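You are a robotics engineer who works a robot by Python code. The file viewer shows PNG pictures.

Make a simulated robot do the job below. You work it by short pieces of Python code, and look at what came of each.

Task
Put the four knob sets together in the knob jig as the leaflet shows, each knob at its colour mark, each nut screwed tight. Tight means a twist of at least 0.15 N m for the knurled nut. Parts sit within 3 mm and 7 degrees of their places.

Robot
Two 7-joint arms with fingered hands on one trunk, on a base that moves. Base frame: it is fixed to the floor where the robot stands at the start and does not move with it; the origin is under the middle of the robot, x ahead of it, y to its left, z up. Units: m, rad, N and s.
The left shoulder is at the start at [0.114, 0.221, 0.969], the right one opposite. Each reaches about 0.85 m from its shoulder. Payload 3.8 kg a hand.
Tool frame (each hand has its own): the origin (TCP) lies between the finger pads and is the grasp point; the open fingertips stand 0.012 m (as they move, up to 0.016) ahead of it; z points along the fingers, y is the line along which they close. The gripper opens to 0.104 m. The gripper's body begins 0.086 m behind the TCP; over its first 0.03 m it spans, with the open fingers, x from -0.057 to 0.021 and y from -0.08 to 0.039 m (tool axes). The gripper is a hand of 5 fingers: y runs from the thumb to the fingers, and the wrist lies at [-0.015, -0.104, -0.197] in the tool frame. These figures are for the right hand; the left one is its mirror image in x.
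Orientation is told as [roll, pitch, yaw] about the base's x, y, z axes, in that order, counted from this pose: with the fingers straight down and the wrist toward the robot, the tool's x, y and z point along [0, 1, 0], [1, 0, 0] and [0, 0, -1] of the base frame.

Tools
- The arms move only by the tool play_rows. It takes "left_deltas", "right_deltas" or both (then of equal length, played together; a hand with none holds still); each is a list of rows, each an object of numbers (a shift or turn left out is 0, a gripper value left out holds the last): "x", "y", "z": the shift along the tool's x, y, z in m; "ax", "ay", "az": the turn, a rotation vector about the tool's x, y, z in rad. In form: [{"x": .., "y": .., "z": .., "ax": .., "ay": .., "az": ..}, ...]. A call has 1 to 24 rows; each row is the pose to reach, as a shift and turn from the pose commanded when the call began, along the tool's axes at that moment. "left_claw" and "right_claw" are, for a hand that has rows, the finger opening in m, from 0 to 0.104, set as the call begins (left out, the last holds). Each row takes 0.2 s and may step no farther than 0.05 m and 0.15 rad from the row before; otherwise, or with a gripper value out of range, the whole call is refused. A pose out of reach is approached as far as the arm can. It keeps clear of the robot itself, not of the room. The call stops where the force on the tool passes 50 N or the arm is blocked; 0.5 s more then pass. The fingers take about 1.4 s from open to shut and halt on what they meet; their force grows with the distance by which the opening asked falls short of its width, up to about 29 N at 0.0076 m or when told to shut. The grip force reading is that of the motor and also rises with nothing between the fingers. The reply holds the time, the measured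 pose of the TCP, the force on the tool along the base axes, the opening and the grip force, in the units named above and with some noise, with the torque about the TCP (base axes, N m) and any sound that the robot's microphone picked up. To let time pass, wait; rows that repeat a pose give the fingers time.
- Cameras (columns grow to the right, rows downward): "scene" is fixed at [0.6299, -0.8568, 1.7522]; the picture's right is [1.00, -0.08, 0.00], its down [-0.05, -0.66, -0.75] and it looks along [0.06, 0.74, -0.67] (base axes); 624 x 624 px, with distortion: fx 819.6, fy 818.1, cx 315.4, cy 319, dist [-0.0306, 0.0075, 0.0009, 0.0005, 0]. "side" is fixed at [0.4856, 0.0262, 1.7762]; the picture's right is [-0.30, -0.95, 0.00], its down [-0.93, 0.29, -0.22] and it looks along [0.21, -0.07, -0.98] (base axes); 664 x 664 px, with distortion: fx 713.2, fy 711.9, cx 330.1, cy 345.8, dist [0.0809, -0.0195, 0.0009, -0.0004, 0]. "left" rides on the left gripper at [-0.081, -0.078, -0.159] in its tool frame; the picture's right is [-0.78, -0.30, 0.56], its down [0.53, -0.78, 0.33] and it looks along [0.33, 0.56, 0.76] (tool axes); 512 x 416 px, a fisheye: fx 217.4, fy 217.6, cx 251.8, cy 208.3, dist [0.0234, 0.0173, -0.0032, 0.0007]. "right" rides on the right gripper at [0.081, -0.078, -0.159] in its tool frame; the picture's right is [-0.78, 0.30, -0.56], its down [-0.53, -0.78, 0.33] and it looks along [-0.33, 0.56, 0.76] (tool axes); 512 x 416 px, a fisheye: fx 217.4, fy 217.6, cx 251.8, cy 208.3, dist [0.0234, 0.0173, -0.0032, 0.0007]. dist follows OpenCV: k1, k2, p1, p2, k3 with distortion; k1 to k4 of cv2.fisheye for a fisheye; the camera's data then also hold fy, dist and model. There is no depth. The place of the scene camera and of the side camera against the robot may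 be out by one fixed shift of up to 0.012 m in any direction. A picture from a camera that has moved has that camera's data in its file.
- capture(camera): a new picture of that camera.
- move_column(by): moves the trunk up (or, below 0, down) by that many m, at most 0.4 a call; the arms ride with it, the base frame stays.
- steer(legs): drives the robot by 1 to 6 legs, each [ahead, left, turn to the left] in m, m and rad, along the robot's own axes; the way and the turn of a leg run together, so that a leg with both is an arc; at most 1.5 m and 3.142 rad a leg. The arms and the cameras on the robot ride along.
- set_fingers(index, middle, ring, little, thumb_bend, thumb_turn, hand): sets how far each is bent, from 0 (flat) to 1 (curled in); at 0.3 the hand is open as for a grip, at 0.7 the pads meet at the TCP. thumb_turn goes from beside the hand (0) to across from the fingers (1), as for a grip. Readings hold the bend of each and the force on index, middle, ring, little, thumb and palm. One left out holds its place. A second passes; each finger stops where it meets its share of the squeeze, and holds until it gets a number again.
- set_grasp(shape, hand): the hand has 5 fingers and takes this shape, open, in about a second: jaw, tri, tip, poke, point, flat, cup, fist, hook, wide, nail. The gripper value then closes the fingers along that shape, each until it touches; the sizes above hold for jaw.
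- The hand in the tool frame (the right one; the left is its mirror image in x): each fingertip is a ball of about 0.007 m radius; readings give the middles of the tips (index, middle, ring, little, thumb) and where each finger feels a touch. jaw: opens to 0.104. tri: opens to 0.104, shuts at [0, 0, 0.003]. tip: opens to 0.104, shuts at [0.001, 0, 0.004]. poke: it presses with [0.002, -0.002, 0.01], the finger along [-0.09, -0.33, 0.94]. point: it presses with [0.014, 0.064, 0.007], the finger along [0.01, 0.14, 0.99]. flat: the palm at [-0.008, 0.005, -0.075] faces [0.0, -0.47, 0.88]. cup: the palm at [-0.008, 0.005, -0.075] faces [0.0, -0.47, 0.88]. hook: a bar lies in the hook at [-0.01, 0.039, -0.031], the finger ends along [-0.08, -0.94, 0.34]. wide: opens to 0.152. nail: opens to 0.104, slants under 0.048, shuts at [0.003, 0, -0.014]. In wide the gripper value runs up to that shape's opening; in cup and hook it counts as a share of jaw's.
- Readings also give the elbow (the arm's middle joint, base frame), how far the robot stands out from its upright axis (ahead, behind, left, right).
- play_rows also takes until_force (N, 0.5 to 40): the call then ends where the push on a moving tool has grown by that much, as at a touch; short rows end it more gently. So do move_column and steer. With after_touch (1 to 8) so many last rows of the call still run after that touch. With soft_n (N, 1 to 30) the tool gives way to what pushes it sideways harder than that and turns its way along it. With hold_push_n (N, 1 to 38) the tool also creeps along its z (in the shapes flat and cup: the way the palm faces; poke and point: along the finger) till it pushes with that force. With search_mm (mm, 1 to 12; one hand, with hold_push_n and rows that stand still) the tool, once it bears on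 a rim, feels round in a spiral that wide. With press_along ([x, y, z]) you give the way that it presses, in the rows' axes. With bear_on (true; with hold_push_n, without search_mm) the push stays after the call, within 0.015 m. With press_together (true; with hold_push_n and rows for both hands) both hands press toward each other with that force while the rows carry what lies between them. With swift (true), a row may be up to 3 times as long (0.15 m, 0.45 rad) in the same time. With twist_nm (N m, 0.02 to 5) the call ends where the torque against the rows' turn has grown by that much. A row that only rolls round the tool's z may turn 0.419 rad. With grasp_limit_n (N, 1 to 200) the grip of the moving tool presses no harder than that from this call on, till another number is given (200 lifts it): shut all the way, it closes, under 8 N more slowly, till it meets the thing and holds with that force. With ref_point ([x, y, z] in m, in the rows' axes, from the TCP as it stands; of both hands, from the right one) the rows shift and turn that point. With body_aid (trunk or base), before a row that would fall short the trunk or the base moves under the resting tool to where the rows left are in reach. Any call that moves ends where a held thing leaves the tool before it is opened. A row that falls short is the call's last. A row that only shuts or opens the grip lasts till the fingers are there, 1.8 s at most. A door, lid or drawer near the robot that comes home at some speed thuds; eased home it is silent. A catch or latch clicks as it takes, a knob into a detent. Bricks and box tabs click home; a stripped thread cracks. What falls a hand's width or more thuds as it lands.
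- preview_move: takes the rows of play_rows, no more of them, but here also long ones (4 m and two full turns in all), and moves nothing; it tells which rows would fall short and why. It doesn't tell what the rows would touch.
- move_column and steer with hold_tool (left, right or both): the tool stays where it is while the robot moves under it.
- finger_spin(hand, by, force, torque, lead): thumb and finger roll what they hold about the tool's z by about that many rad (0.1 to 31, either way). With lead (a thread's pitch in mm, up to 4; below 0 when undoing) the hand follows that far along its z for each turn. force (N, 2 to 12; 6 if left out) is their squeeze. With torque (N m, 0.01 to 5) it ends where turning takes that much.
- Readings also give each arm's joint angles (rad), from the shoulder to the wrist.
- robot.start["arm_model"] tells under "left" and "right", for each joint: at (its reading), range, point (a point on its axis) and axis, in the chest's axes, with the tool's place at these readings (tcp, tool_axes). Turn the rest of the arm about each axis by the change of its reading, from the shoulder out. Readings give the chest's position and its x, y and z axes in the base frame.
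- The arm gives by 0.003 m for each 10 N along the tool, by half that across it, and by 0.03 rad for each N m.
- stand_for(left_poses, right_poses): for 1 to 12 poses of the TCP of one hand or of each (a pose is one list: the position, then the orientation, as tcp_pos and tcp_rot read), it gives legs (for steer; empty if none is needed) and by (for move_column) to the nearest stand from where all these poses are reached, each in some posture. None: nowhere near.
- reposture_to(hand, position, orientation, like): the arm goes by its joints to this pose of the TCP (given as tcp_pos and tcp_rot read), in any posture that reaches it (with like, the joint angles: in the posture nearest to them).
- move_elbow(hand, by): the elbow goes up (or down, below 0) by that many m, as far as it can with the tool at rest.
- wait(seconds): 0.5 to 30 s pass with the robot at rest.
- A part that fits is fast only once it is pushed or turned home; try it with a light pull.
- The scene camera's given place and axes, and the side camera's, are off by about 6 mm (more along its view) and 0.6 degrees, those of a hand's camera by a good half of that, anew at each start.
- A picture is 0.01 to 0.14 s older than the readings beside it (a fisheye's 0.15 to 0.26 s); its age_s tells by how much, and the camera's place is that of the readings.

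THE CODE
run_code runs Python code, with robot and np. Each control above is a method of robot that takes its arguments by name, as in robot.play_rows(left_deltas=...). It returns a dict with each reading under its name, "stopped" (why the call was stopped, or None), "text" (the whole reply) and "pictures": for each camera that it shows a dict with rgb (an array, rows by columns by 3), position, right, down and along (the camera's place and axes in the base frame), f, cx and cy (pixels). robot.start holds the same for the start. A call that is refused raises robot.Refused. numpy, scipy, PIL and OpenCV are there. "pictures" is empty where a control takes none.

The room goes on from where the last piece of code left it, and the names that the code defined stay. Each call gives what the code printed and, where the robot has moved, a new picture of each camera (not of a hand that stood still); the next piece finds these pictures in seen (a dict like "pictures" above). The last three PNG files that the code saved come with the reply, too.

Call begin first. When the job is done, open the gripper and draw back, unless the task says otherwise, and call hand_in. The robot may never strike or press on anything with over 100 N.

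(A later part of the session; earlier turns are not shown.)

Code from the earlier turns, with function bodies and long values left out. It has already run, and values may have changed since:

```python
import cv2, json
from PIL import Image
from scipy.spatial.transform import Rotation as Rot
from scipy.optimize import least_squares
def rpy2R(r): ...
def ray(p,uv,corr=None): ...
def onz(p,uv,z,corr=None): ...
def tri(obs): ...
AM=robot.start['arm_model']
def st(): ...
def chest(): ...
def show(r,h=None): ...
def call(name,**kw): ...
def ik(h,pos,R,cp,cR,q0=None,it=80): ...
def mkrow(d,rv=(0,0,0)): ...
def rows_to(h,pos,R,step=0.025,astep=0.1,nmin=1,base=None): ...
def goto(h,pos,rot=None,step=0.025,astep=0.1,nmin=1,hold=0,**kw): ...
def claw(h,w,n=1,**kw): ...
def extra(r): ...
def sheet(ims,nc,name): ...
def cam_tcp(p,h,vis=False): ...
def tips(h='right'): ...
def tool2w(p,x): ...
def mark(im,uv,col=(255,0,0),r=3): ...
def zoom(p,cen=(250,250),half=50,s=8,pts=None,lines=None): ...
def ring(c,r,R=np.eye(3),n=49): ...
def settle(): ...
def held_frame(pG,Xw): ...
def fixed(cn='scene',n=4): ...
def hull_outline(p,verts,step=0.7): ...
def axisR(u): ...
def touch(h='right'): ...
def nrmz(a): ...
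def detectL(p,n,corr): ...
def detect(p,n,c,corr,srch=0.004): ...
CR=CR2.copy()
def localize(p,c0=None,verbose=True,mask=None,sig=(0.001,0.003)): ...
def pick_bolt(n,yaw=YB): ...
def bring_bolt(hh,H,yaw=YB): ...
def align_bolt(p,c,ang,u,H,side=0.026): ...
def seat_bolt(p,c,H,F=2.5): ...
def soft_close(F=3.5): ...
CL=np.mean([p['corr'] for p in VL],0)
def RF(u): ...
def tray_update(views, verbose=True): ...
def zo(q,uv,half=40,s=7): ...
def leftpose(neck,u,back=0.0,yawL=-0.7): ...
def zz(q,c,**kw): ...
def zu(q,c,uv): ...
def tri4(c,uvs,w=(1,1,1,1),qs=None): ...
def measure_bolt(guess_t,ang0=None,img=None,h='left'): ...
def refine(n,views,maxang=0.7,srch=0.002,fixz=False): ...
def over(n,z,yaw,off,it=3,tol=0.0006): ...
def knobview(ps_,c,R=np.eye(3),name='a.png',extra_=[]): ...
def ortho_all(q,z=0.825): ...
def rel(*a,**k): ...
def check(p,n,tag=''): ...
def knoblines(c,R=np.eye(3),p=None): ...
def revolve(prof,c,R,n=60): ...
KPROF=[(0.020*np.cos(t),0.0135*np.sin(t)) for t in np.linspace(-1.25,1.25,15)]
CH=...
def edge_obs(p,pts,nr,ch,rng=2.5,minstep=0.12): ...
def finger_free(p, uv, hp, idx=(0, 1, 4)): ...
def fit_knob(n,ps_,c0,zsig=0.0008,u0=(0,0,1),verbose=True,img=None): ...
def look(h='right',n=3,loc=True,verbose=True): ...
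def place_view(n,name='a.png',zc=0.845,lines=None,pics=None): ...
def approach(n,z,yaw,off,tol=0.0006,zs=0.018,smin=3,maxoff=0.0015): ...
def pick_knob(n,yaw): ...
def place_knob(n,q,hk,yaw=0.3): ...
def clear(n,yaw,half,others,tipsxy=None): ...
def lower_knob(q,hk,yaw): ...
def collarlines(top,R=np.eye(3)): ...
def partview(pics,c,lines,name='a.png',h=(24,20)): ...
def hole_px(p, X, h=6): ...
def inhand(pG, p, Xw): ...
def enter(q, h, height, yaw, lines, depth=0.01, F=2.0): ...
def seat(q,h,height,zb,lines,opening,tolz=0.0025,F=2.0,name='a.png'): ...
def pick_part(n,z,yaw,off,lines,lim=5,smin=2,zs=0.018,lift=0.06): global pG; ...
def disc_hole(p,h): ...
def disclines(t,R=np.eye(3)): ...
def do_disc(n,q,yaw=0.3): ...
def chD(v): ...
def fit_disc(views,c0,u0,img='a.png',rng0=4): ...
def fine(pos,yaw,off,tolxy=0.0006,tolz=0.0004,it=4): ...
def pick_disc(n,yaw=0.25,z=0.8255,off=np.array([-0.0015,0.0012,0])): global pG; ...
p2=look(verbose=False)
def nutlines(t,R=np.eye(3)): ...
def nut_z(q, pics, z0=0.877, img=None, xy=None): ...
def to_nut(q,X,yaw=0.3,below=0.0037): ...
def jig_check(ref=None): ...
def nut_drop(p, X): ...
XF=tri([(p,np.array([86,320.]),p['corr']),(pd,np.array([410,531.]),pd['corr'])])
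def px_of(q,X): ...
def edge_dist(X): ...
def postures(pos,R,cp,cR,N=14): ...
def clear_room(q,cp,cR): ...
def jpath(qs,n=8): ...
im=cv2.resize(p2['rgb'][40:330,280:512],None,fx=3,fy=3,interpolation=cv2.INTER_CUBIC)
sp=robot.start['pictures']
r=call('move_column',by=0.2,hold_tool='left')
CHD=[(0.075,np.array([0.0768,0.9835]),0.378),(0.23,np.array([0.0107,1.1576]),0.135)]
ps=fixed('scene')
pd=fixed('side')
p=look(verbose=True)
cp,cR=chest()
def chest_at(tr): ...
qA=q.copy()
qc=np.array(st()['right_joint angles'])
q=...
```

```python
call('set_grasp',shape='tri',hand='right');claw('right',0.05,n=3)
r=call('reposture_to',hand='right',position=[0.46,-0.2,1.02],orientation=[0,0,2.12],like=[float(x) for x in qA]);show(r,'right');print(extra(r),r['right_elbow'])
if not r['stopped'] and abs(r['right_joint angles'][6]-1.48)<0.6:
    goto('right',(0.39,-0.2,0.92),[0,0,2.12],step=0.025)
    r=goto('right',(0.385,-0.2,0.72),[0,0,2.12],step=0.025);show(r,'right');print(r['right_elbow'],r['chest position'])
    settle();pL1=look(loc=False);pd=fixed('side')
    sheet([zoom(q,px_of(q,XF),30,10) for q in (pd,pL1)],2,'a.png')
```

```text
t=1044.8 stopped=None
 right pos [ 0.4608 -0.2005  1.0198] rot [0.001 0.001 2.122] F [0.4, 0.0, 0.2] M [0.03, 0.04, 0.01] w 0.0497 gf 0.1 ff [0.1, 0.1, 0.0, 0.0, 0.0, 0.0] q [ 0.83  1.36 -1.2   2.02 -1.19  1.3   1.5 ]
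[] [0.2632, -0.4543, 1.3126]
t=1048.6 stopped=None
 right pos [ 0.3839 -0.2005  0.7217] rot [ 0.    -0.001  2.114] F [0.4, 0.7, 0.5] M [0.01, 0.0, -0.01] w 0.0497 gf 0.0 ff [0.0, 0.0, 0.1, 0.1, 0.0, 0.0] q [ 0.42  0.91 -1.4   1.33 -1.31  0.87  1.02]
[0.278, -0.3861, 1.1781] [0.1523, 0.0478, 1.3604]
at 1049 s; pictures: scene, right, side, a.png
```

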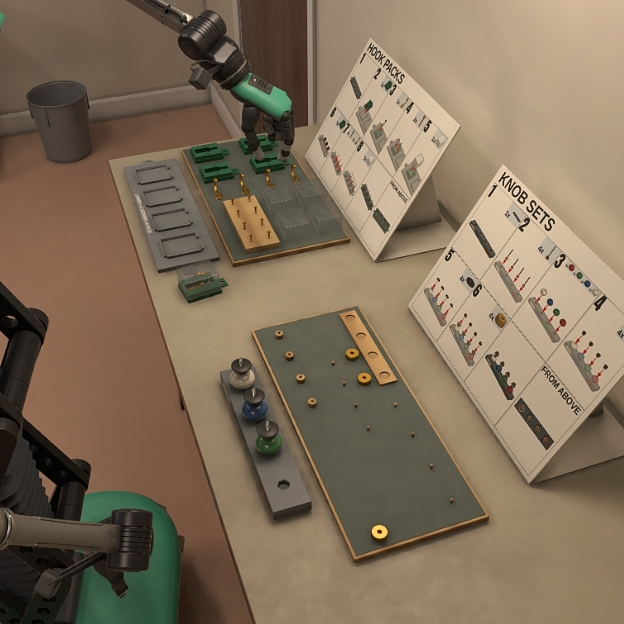

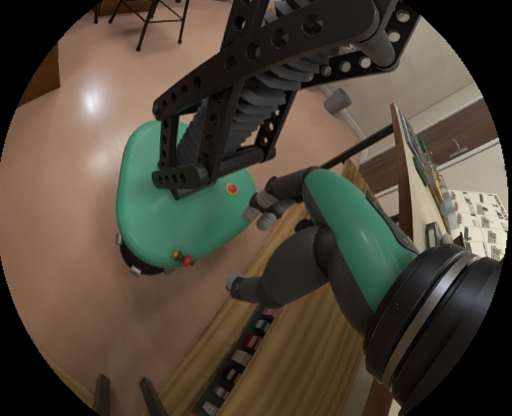

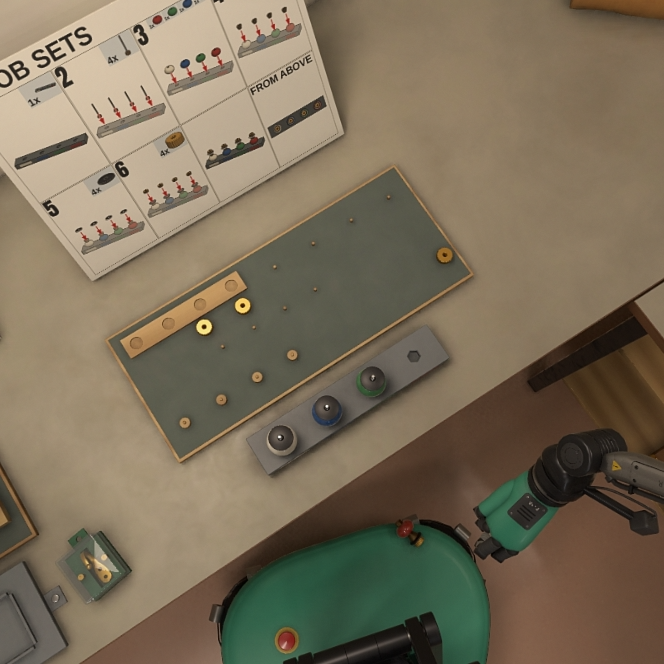

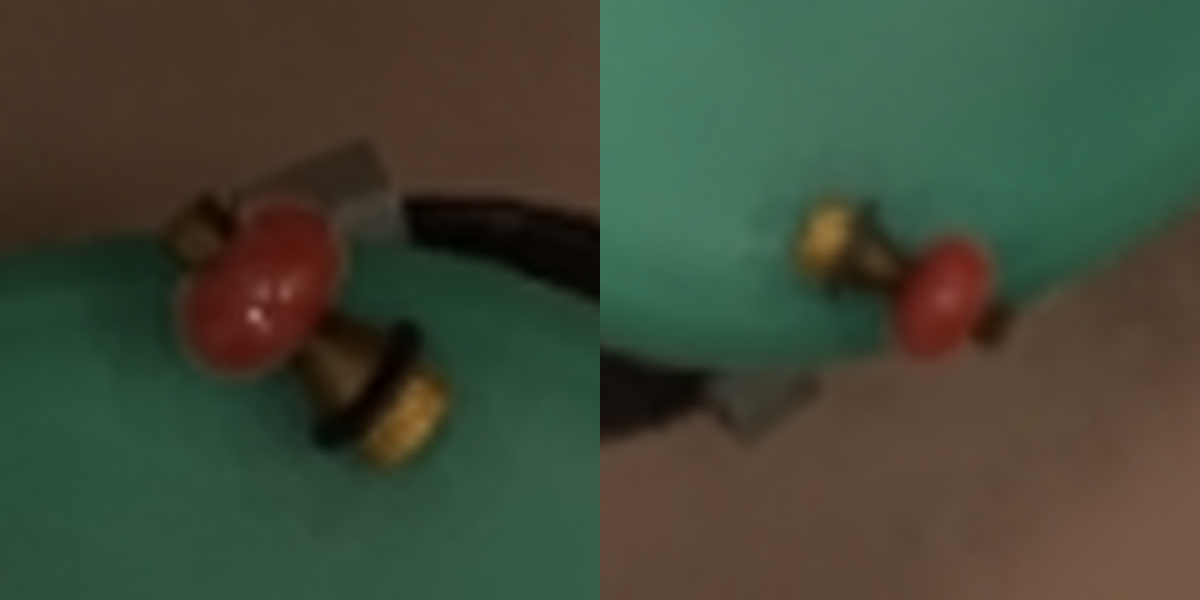

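```python
LV=[pL1];SV=[pd]
for by in (-0.15,-0.12):
    r=call('move_column',by=by,hold_tool='left');show(r);print(extra(r),r['chest position'],r['trunk travel left (down, up)'],r['right_elbow'],r['left_elbow'])
    if r['stopped']: break
    settle();LV.append(look(loc=False));SV.append(fixed('side'))
def red_centre(q,X,h=14):
    uv=px_of(q,X);s=6;im=zoom(q,uv,h,s).astype(float);o=np.array([int(uv[0]-h),int(uv[1]-h)])
    m=((im[...,0]-im[...,1])/(im.sum(2)+10)>0.20).astype(np.uint8)
    m=cv2.morphologyEx(m,cv2.MORPH_OPEN,np.ones((9,9),np.uint8));n,lab,stt,cen=cv2.connectedComponentsWithStats(m)
    k=1+np.argmax(stt[1:,4]);hull=cv2.convexHull(np.argwhere(lab==k)[:,::-1].astype(np.int32));M=cv2.moments(hull)
    return (np.array([M['m10'],M['m01']])/M['m00']+.5)/s-.5+o
obs=[(q,red_centre(q,XF+[0.006,0.004,0],20),q['corr']) for q in LV+[SV[-1]]]
KC=tri(obs);print(KC,[np.round(px_of(q,KC)-uv,2) for q,uv,_ in obs])
sheet([zoom(q,px_of(q,KC),30,8,pts=[KC]) for q in LV+[SV[-1]]],4,'a.png')
Image.fromarray(np.hstack([cv2.resize(q['rgb'],None,fx=1.9,fy=1.9,interpolation=cv2.INTER_CUBIC) for q in LV[1:]])).save('b.png')
```

```text
t=1051.9 stopped=None
 left pos [0.6421 0.3801 1.0509] rot [-0.002  0.    -0.208] F [-0.1, 0.2, -0.5] M [0.0, 0.01, -0.05] w 0.0203 gf 0.0 ff [0.0, 0.1, 0.0, 0.0, 0.1, 0.0] q [ 2.3   1.56 -2.1   2.1   1.41 -1.06  0.38]
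 right pos [ 0.3849 -0.1999  0.5727] rot [ 0.005 -0.002  2.117] F [-0.7, -0.8, 0.3] M [0.01, 0.01, -0.02] w 0.0497 gf 0.0 ff [0.0, 0.0, 0.0, 0.0, 0.0, 0.0] q [ 0.4   0.95 -1.31  1.41 -1.39  0.86  1.06]
[] [0.1751, 0.0472, 1.2117] [-0.28, 0.176] [0.2823, -0.3963, 1.0285] [0.2478, 0.5596, 1.2144]
t=1054.8 stopped=None
 left pos [0.6416 0.3805 1.0504] rot [-0.002  0.    -0.208] F [0.0, -0.8, -0.1] M [0.0, 0.01, 0.01] w 0.0203 gf 0.1 ff [0.0, 0.0, 0.1, 0.1, 0.0, 0.0] q [ 2.48  1.55 -1.72  2.08  1.63 -1.42  0.36]
 right pos [ 0.3845 -0.1991  0.4532] rot [ 0.005 -0.005  2.114] F [0.5, 0.3, 0.6] M [0.02, -0.01, -0.03] w 0.0497 gf 0.0 ff [0.1, 0.0, 0.0, 0.0, 0.0, 0.1] q [ 0.37  1.02 -1.18  1.56 -1.49  0.83  1.12]
[] [0.2166, 0.0464, 1.0854] [-0.16, 0.296] [0.2912, -0.4084, 0.9038] [0.2875, 0.5585, 1.0973]
[ 0.393  -0.1028  0.2831] [array([0.29, 0.88]), array([ 0.11, -0.  ]), array([-0.22, -0.22]), array([0.1 , 1.12])]
at 1055 s; pictures: scene, right, side, a.png, b.png
```

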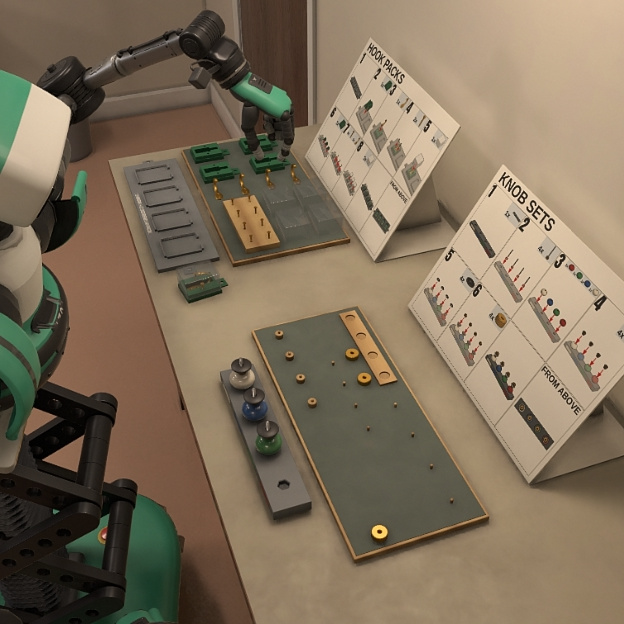

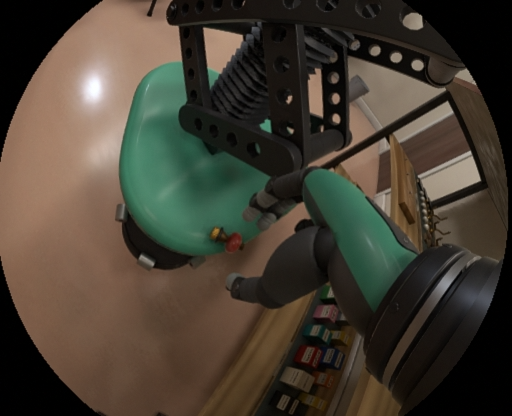

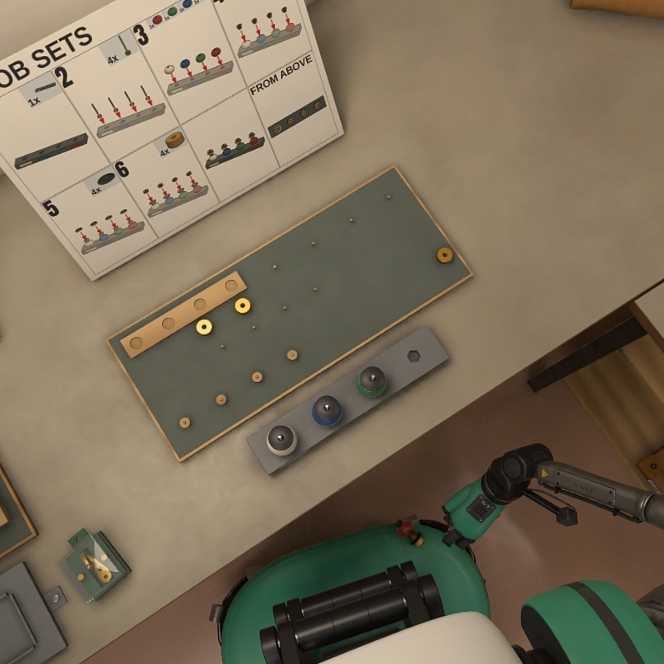

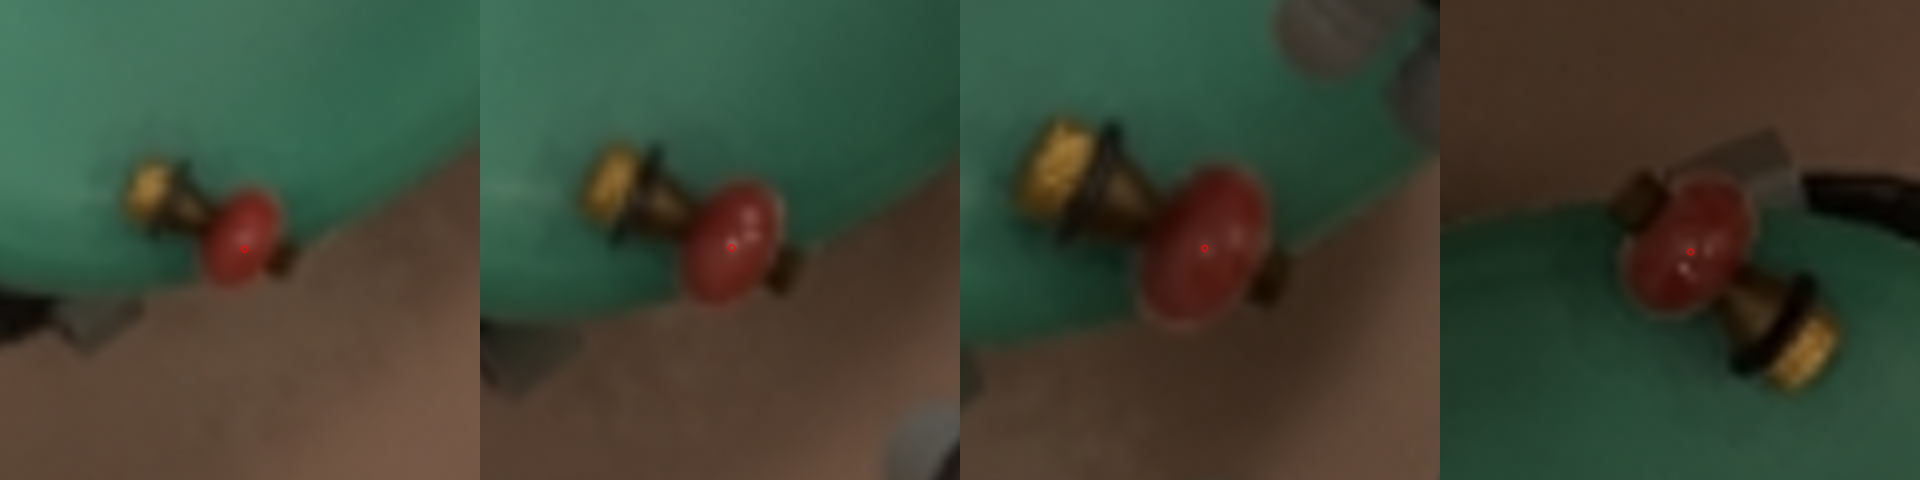

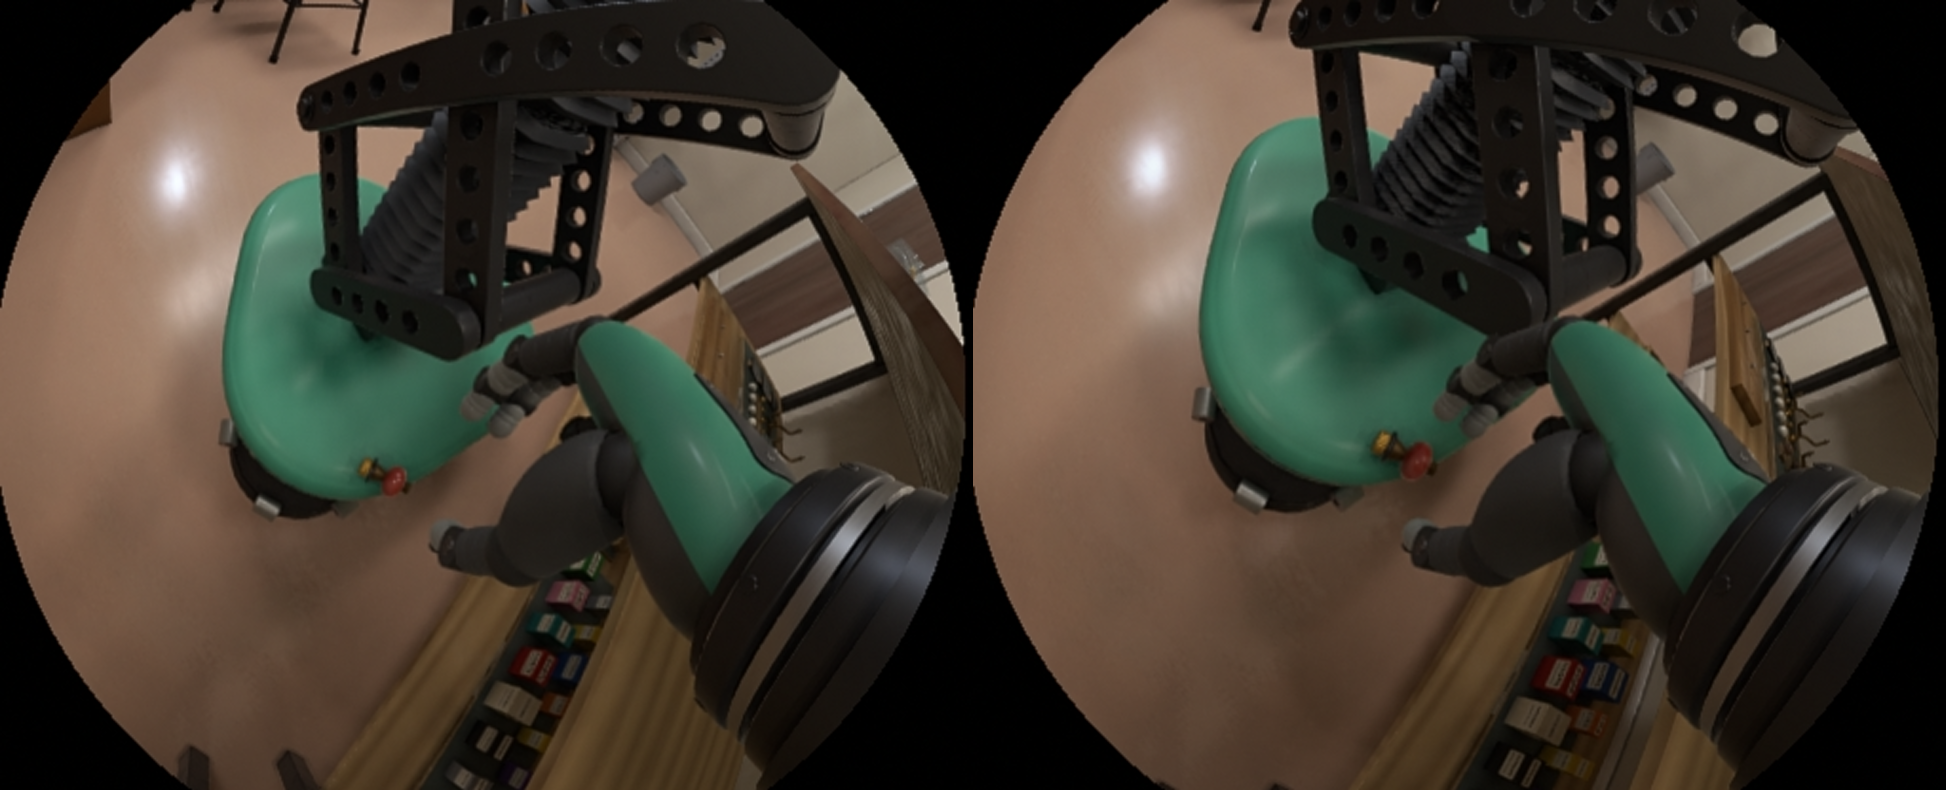

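```python
def plane_of(q,uvs):
    t,d=ray(q,np.array(uvs,float),q['corr']);n=np.linalg.svd(d)[2][-1];return n,n@t
def line_of(pl):
    N=np.array([a for a,b in pl]);b=np.array([b for a,b in pl]);d=np.linalg.svd(N)[2][-1]
    x=np.linalg.lstsq(np.vstack([N,[0,1,0]]),np.r_[b,-0.2],rcond=None)[0];return x,d
u=lambda L,o=0:(np.array(L,float)-[o,0])/1.9
mid=line_of([plane_of(LV[1],u([[700,282],[628,560],[545,770]])),plane_of(LV[2],u([[1715,262],[1722,430],[1662,760]],973)),plane_of(LV[0],[[245,415],[285,308],[330,172]])]);print('mid shelf',mid,edge_dist(mid[0]))
low=line_of([plane_of(LV[1],u([[335,780],[470,578],[565,420]])),plane_of(LV[2],u([[1358,780],[1478,578]],973)),plane_of(LV[0],[[160,392],[240,300],[290,208]])]);print('low shelf',low,edge_dist(low[0]))
ims=[zoom(LV[2],(283,160),40,8),zoom(SV[2],(410,585),40,8),zoom(LV[0],(200,178),40,8)]
sheet(ims,3,'a.png')
for nm,a in [('nut',[(152,188),(612-480,185),(1062-960,168),(1805-1440,355)]),('head',[(283,262),(787-480,272),(1272-960,282),(1640-1440,198)])]:
    o=[]
    for q,w in zip(LV+[SV[-1]],a):
        c_=px_of(q,KC);o.append((q,(np.array(w)+.5)/8-.5+[int(c_[0]-30),int(c_[1]-30)],q['corr']))
    Y=tri(o);print(nm,Y,np.round((Y-KC)*1e3,1))
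```

```text
mid shelf (array([ 0.7141, -0.1987,  0.4256]), array([-0.44  ,  0.893 ,  0.0951])) -0.1595737756852966
low shelf (array([ 0.73  , -0.2   ,  0.0145]), array([ 0.1359, -0.962 ,  0.237 ])) -0.17451244764765467
nut [ 0.3605 -0.1218  0.2814] [-32.5 -19.   -1.7]
head [ 0.407  -0.0941  0.2862] [13.9  8.7  3.1]
at 1055 s; pictures: a.png
```

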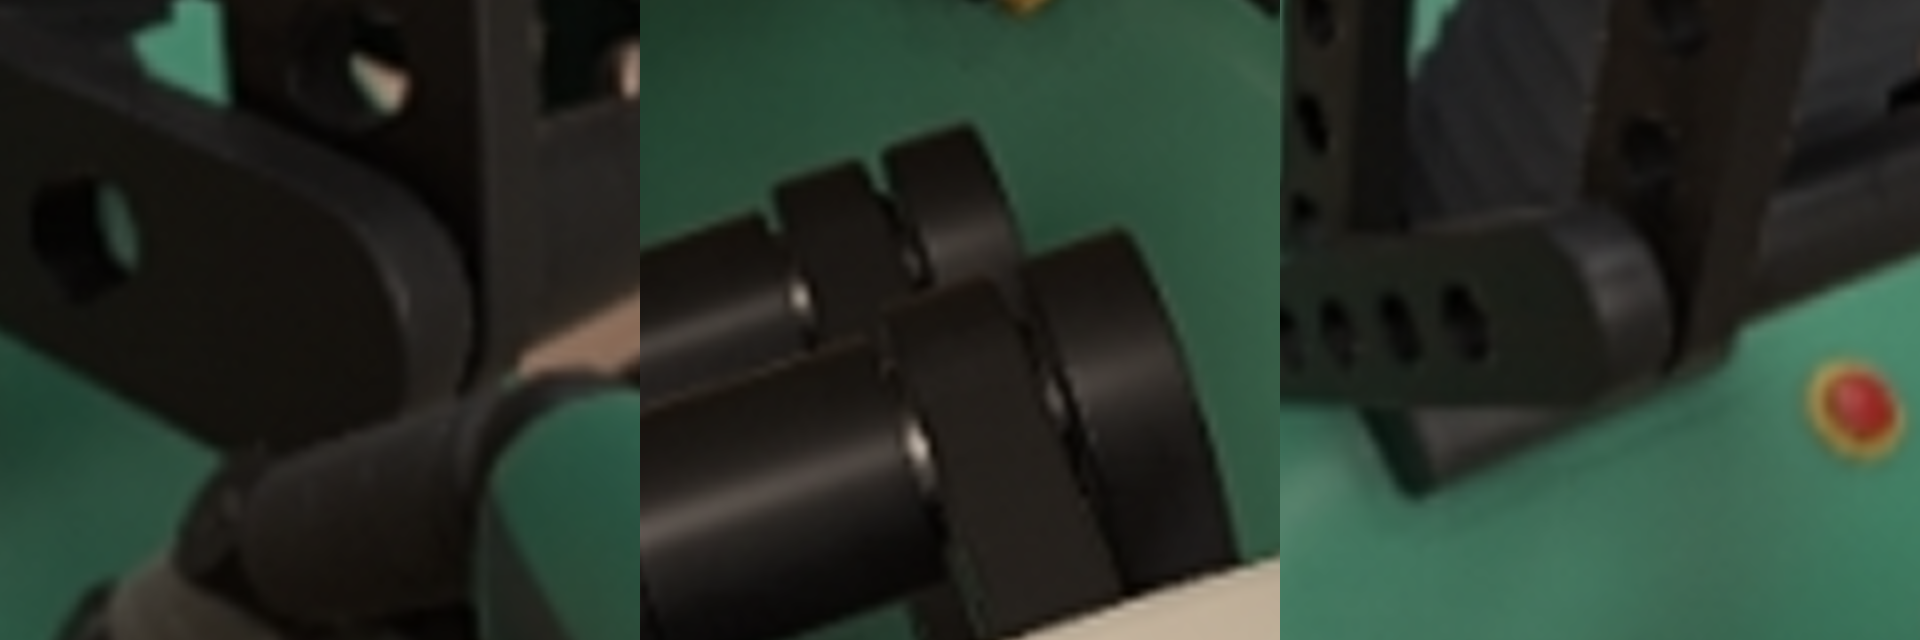

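```python
KN=tri([(SV[2],np.array([410.6,560.3]),SV[2]['corr']),(LV[2],np.array([293.,163]),LV[2]['corr'])]);print('knee front corner',KN)
r=call('move_column',by=-0.04,hold_tool='both');show(r);print(extra(r),r['chest position'],r['trunk travel left (down, up)'],r['right_elbow'],r['left_elbow'])
aS=np.array([0.855,0.51,0.09]);aS/=np.linalg.norm(aS);ah=np.r_[aS[:2],0]/np.linalg.norm(aS[:2]);inn=np.array([-ah[1],ah[0],0])
yS=np.arctan2(inn[1],inn[0]);print(yS)
def gripR(out,fw,dy=0):
    # out: lean of the wrist away from the knee (about the set's axis); fw: lean toward the bolt's head
    return Rot.from_rotvec(inn*fw).as_matrix()@Rot.from_rotvec(ah*out).as_matrix()@rpy2R([0,0,yS+dy])
def pv(poses):
    rows=[]
    for pos,R in poses:
        d,rv,n=rows_to('right',pos,R);rows.append(mkrow(d,rv))
    t=robot.preview_move(right_deltas=rows)['text'];return ' | '.join(l for l in t.split('\n') if 'fingertips' not in l)
for out,fw in [(0,-0.09),(0.2,-0.09),(0.4,-0.09),(0,0.2),(0.2,0.2),(-0.15,0.2)]:
    R=gripR(out,fw);g=KC-R@[0,0,0.0035]
    print(out,fw,'wrist',np.round(g+R@[-0.015,-0.104,-0.197],3),pv([(g+[0.03,-0.05,0.06],R),(g+[0.01,-0.015,0.04],R),(g+[0,0,0.02],R),(g,R)]))
```

```text
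knee front corner [ 0.3437 -0.0802  0.4575]
t=1056.7 stopped=None
 left pos [0.6413 0.3812 1.0507] rot [-0.002  0.    -0.208] F [-0.2, -0.4, 0.9] M [0.0, -0.02, 0.0] w 0.0203 gf 0.1 ff [0.0, 0.1, 0.0, 0.0, 0.0, 0.0] q [ 2.63  1.5  -1.65  2.03  1.71 -1.55  0.37]
 right pos [ 0.3842 -0.1994  0.4529] rot [ 0.004 -0.001  2.114] F [-0.4, 0.4, 0.2] M [-0.02, 0.01, -0.03] w 0.0497 gf 0.1 ff [0.0, 0.0, 0.1, 0.0, 0.1, 0.0] q [ 0.37  1.18 -1.13  1.8  -1.53  0.81  1.24]
[] [0.235, 0.047, 1.0379] [-0.12, 0.336] [0.2942, -0.4331, 0.892] [0.3131, 0.5596, 1.0594]
2.1086318534883253
0 -0.09 wrist [ 0.444 -0.194  0.484] every row is in reach
0.2 -0.09 wrist [ 0.465 -0.225  0.46 ] every row is in reach
0.4 -0.09 wrist [ 0.484 -0.251  0.428] right hand would fall short: row 4 (row 4: the arm is stretched; short by 0.016 m and 0.0 rad; no clear posture reaches the last pose from here; it does with the tool turned by [-0.454, -0.262, -0.052] rad about the base axes; with body_aid the robot looks for a place from which the rows are in reach)
0 0.2 wrist [ 0.493 -0.164  0.477] every row is in reach
0.2 0.2 wrist [ 0.508 -0.199  0.453] every row is in reach
-0.15 0.2 wrist [ 0.479 -0.136  0.49 ] every row is in reach
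at 1057 s; pictures: scene, side
```

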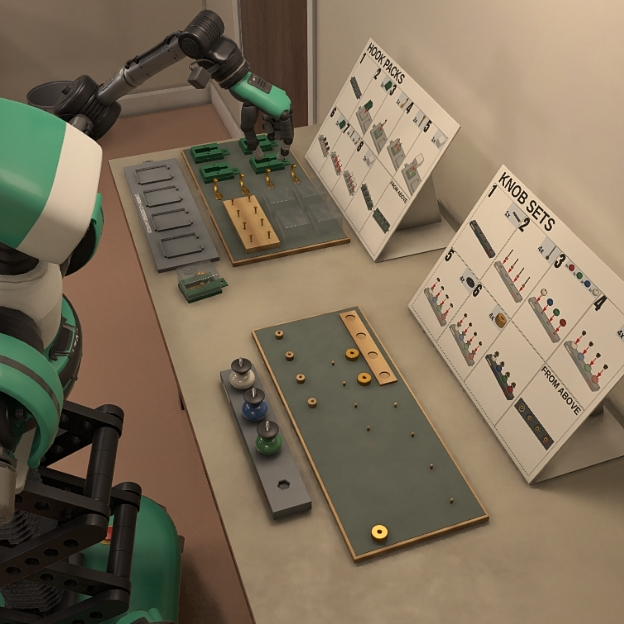

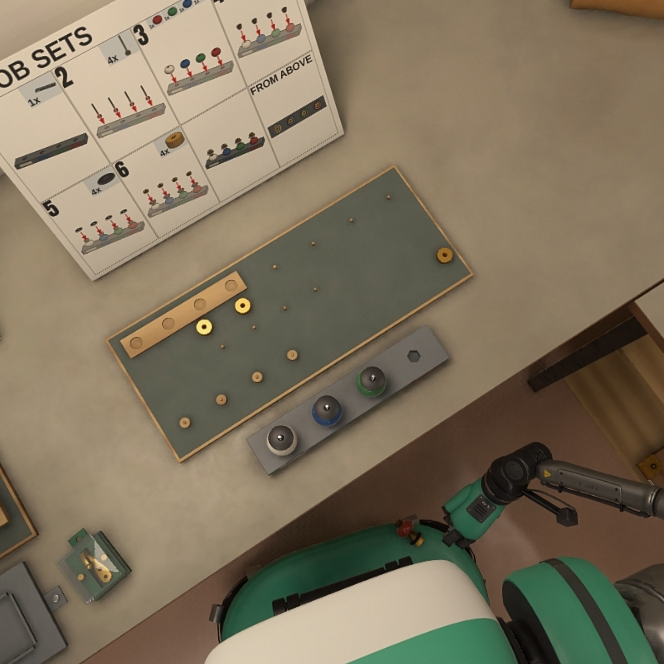

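```python
claw('right',0.060,n=2)
RG=gripR(0.18,-0.09);offK=np.array([-0.0018,0.0010,0.0035])
def lookn(n=4):
    # average the camera pose over several pictures, as no map features are in view here
    return look(n=n,loc=False)
CV=[]
for d in [np.array([0.02,-0.07,0.11]),np.array([0.05,-0.02,0.08]),-RG[:,2]*0.06]:
    r=goto('right',KC-RG@offK+d,RG,step=0.02);settle();CV.append(lookn(6))
    if r['stopped']: break
show(st(),'right');print(st()['chest position'],st()['right_elbow'])
print(KPROF)
obs=[(q,red_centre(q,KC,26),q['corr']) for q in CV+LV[2:]]
K2=tri(obs);print(K2,[np.round(px_of(q,K2)-uv,2) for q,uv,_ in obs])
RS=axisR([0,0,1]);RS=np.c_[inn,np.cross(-aS,inn),-aS]
def setlines(c,R,q):
    V=revolve(KPROF,c,R);uv=px_of(q,V);h=cv2.convexHull(uv.astype(np.float32),returnPoints=False)[:,0];u=R[:,2]
    return [(V[np.r_[h,h[0]]],(255,255,0)),(ring(c+u*0.0265,.016,R),(0,255,255)),(ring(c+u*0.030,.011,R),(255,255,0)),(ring(c+u*0.040,.011,R),(255,255,0)),(ring(c-u*0.0125,.0075,R),(255,0,255)),(ring(c-u*0.0225,.0075,R),(255,0,255))]
sheet([zoom(q,px_of(q,K2-aS*0.008),45,7,lines=setlines(K2,RS,q)) for q in CV],3,'a.png')
```

```text
t=1062.6 stopped=None
 right pos [ 0.3941 -0.1171  0.3469] rot [-0.094 -0.18   2.124] F [0.3, 0.2, -0.4] M [-0.01, -0.02, 0.04] w 0.0578 gf 0.0 ff [0.1, 0.0, 0.0, 0.1, 0.0, 0.0] q [ 0.39  0.72 -1.12  1.22 -1.33  0.88  0.8 ]
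[0.2345, 0.0466, 1.0394] [0.3084, -0.3453, 0.7928]
[(np.float64(0.006306447247905374), np.float64(-0.012811292361300413)), (np.float64(0.009577411919092777), np.float64(-0.01185145425937895)), (np.float64(0.012543785111490336), np.float64(-0.01051470306139673)), (np.float64(0.015111226934013932), np.float64(-0.008843551611910002)), (np.float64(0.01719808475356857), np.float64(-0.00689114772324854)), (np.float64(0.018737990002669427), np.float64(-0.004719583909827117)), (np.float64(0.019681968906252602), np.float64(-0.0023979226531182013)), (np.float64(0.02), np.float64(0.0)), (np.float64(0.019681968906252602), np.float64(0.0023979226531182013)), (np.float64(0.018737990002669427), np.float64(0.0047195839098271184)), (np.float64(0.01719808475356857), np.float64(0.006891147723248542)), (np.float64(0.01511122693401393), np.float64(0.008843551611910003)), (np.float64(0.012543785111490336), np.float64(0.01051470306139673)), (np.float64(0.009577411919092772), np.float64(0.011851454259378951)), (np.float64(0.006306447247905374), np.float64(0.012811292361300413))]
[ 0.3917 -0.1067  0.2856] [array([-0.91, -0.89]), array([1.6 , 0.39]), array([1.8, 0.9]), array([-1.5, -0.1])]
at 1063 s; pictures: scene, right, side, a.png
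```

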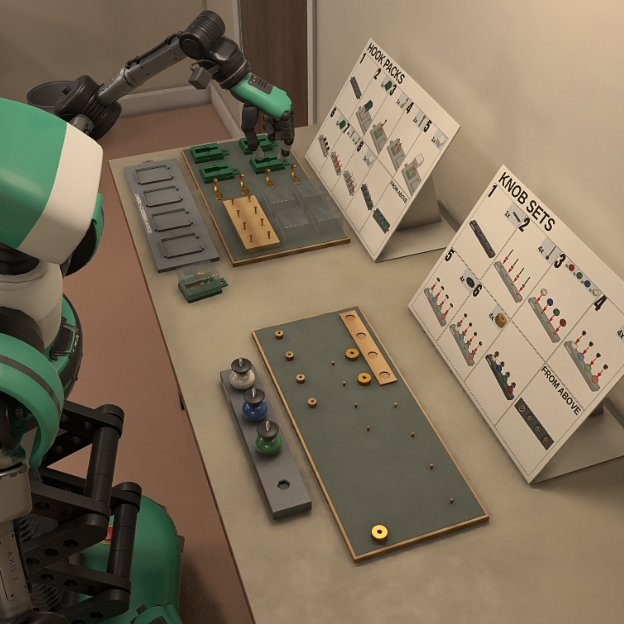

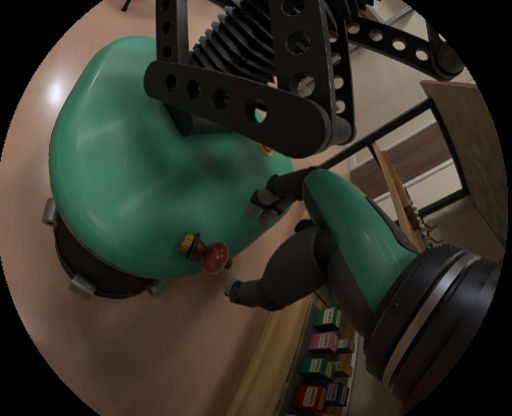

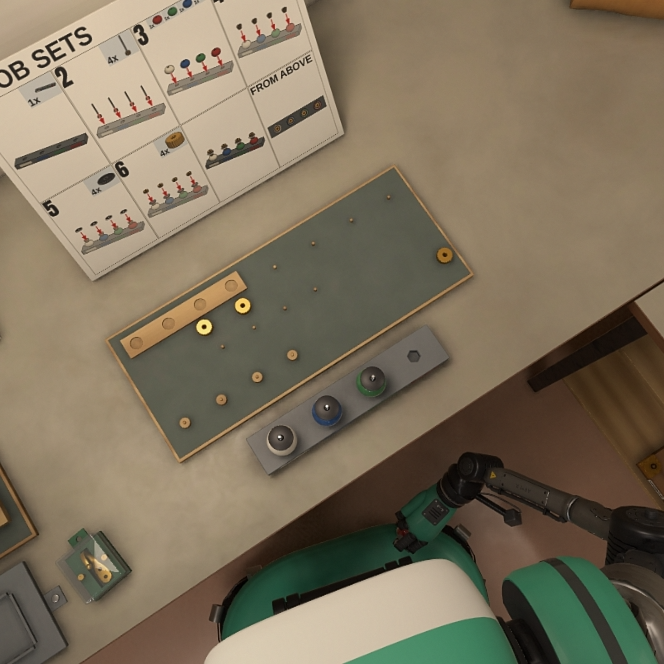

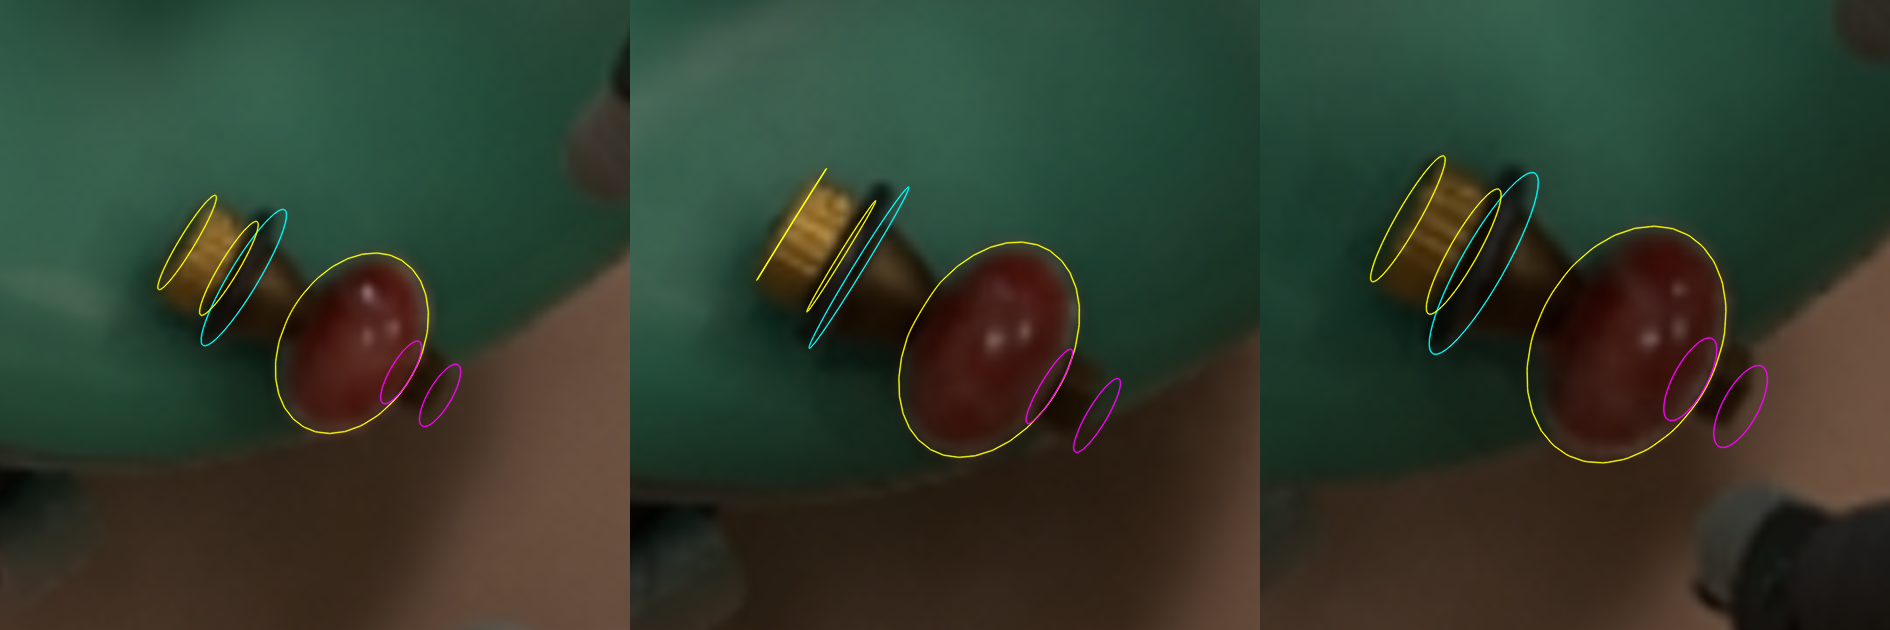

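```python
def looka(h='right',n=10):
    ps_=[robot.capture(camera=h)['pictures'][h] for i in range(n)]
    p=dict(ps_[-1]);p['f32']=np.mean([q['rgb'].astype(np.float32) for q in ps_],0);p['rgb']=np.clip(p['f32']+.5,0,255).astype(np.uint8);p['cam']=h
    p['sd']=np.std([q['position'] for q in ps_],0)
    for k in ['position','right','down','along']: p[k]=np.mean([q[k] for q in ps_],0)
    p['tcp']=cam_tcp(p,h);p['corr']=(CR if h=='right' else CL).copy();p['vt']=cam_tcp(p,h,True);p['tips']=tips(h);return p
def fit_red(views,c,R,free=lambda p,pts:np.ones(len(pts),bool),zs=None):
    c=np.array(c,float)
    for it in range(4):
        ob=[]
        for p in views:
            pts,nr=hull_outline(p,revolve(KPROF,c,R));off,ok,w=edge_obs(p,pts,nr,CH['Kr'],3.5 if it<2 else 2,minstep=0.05)
            ax=px_of(p,c+R[:,2]*0.01)-px_of(p,c);ax/=np.linalg.norm(ax);d=pts-px_of(p,c)
            ok&=(np.abs(d@[-ax[1],ax[0]])>0.45*np.abs(d@[-ax[1],ax[0]]).max())&free(p,pts)
            J=np.stack([(px_of(p,c+e*1e-4)-px_of(p,c))/1e-4 for e in np.eye(3)],1);ob.append((nr[ok]@J,off[ok]))
        def res(v): return np.concatenate([(o[0]@v[:3]+v[3+i]-o[1])/0.5 for i,o in enumerate(ob)]+[(v[3:]+0.8)/0.3]+([] if zs is None else [v[:3]/zs]))
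        s=least_squares(res,np.zeros(3+len(ob)),loss='soft_l1',x_scale=[1e-3]*3+[1]*len(ob));c=c+s.x[:3]
    print('  knob',np.round(c,4),'grow',np.round(s.x[3:],2),'n',[len(o[1]) for o in ob],'res',[round(float(np.std(o[0]@s.x[:3]-o[1])),2) for o in ob]);return c
AV=[looka()];print(AV[0]['sd'])
for d in [np.array([0.075,0.0,0.06]),np.array([-0.02,-0.08,0.06]),-RG[:,2]*0.05]:
    r=goto('right',K2-RG@offK+d,RG,step=0.02);settle();settle();AV.append(looka())
    if r['stopped']: break
K3=fit_red(AV,K2,RS)
for i in range(len(AV)): fit_red(AV[:i]+AV[i+1:],K3,RS)
sheet([zoom(q,px_of(q,K3-aS*0.008),40,6,lines=setlines(K3,RS,q)) for q in AV],4,'a.png')
```

```text
[0. 0. 0.]
  knob [ 0.3926 -0.1006  0.2802] grow [-1.32 -0.59 -1.14 -1.17] n [46, 47, 48, 44] res [0.33, 0.25, 0.3, 0.45]
  knob [ 0.3927 -0.1007  0.2803] grow [-0.59 -1.15 -1.18] n [47, 48, 44] res [0.27, 0.3, 0.45]
  knob [ 0.3922 -0.1021  0.2819] grow [-1.44 -1.25 -1.22] n [46, 48, 41] res [0.29, 0.24, 0.43]
  knob [ 0.3927 -0.1006  0.2801] grow [-1.34 -0.58 -1.21] n [46, 47, 45] res [0.29, 0.28, 0.45]
  knob [ 0.3925 -0.1004  0.28  ] grow [-1.3  -0.56 -1.12] n [46, 47, 48] res [0.33, 0.27, 0.28]
at 1070 s; pictures: scene, right, side, a.png
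```

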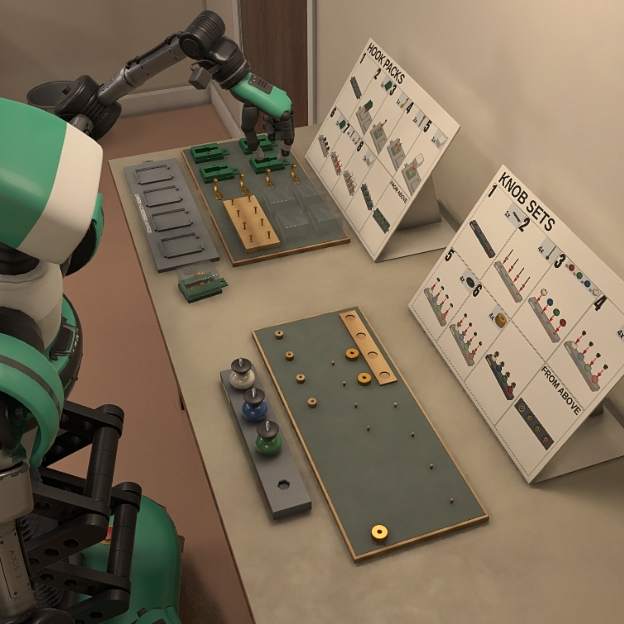

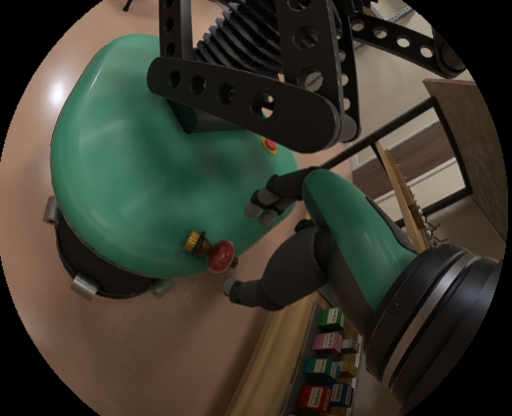

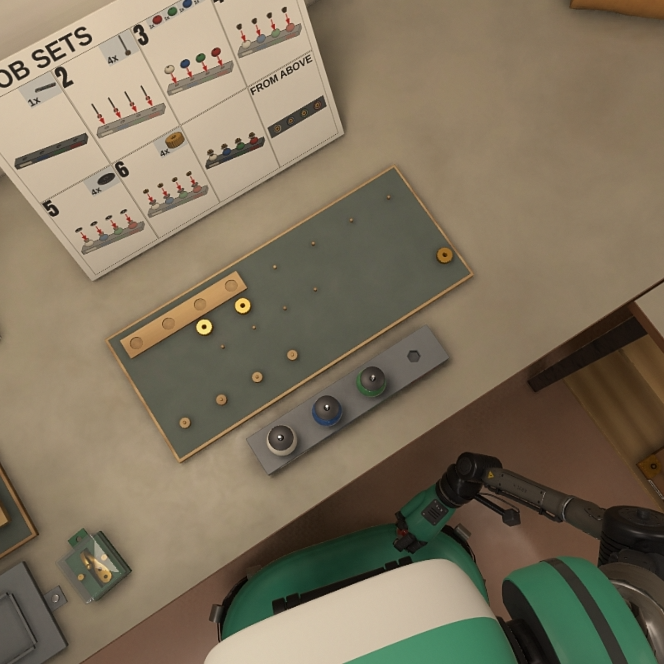

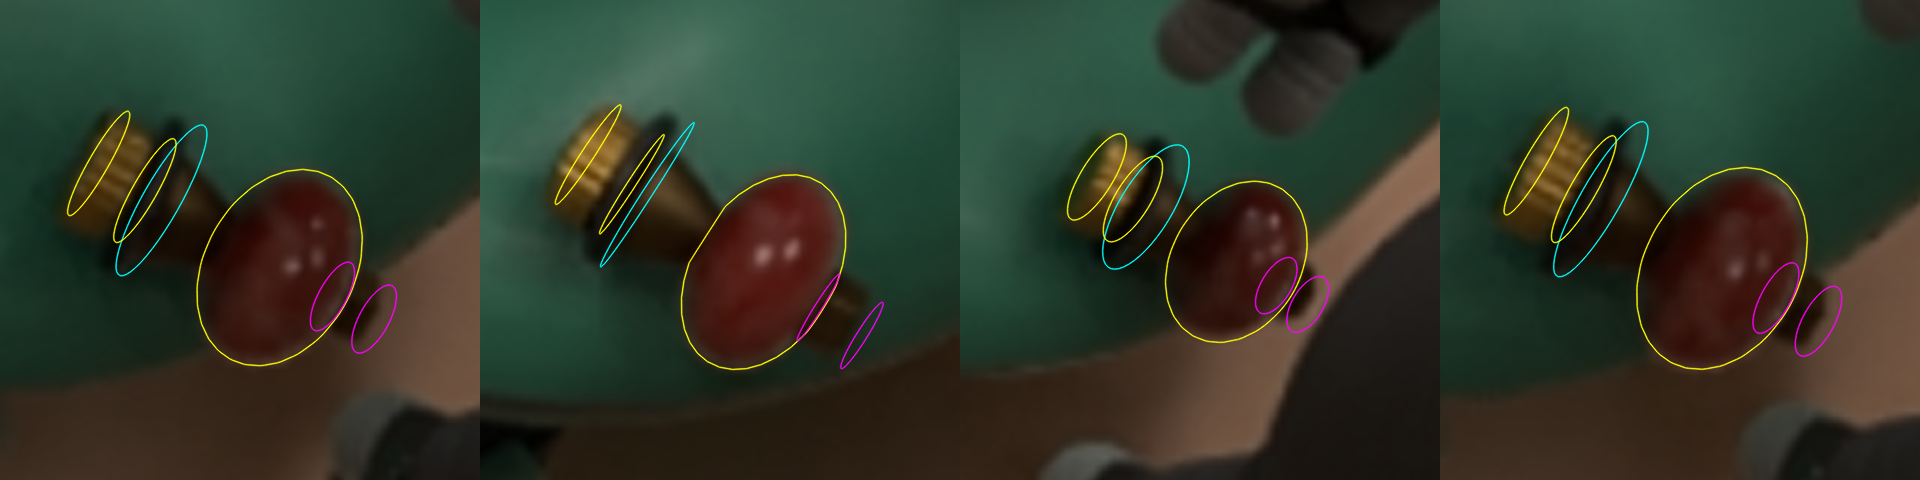

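```python
K3=np.array([0.3925,-0.1012,0.2810])
def knob_rel(p,c,R,free=lambda p,pts:np.ones(len(pts),bool)):
    c2=fit_red([p],c,R,free,zs=0.004);return c2
for back in (0.03,0.014):
    p=looka(n=4);Kn=knob_rel(p,K3,RS)
    e=Kn-RG[:,2]*back-tool2w(p,offK);r=rel('right',e,n=8,until_force=2.5);print('stop',r['stopped']);settle()
    if r['stopped']: break
p=looka(n=4);Kn=knob_rel(p,K3,RS,lambda p,pts:finger_free(p,pts,p));print('knob in hand',np.round(held_frame(p,Kn)*1e3,1),np.round(held_frame(p,K3)*1e3,1))
if not r['stopped']:
    r=rel('right',(Kn+K3)/2+RG[:,2]*0.001-tool2w(p,offK),n=10,until_force=2.0);print('stop',r['stopped']);settle()
p=looka(n=4);Kn=knob_rel(p,K3,RS,lambda p,pts:finger_free(p,pts,p));print('knob in hand',np.round(held_frame(p,Kn)*1e3,1),np.round(held_frame(p,K3)*1e3,1))
show(st(),'right');print(tips(),touch())
Image.fromarray(zoom(p,px_of(p,Kn),60,7,lines=setlines(Kn,RS,p))).save('a.png')
```

```text
knob [ 0.3928 -0.1014  0.2809] grow [-1.27] n [43] res [0.42]
stop None
  knob [ 0.3921 -0.1017  0.2805] grow [-1.31] n [47] res [0.5]
stop None
  knob [ 0.3916 -0.1011  0.2809] grow [-1.26] n [41] res [0.35]
knob in hand [-1.6  1.1 18.3] [-2.4  0.5 18.2]
stop None
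  knob [ 0.3918 -0.1014  0.2807] grow [-1.25] n [41] res [0.27]
knob in hand [-1.2  1.2  2. ] [-1.9  1.1  1.8]
t=1077.8 stopped=None
 right pos [ 0.3926 -0.1034  0.2843] rot [-0.086 -0.179  2.125] F [-0.6, 0.0, -0.2] M [-0.04, -0.01, 0.0] w 0.0578 gf 0.1 ff [0.0, 0.0, 0.0, 0.0, 0.0, 0.0] q [ 0.44  0.44 -1.11  0.74 -1.28  0.93  0.56]
[[ 0.0093  0.0369  0.0043]
 [-0.0093  0.0363  0.0042]
 [-0.0247 -0.0071 -0.0547]
 [-0.0369 -0.0091 -0.0624]
 [ 0.0002 -0.0371  0.003 ]] None
at 1078 s; pictures: scene, right, side, a.png
```

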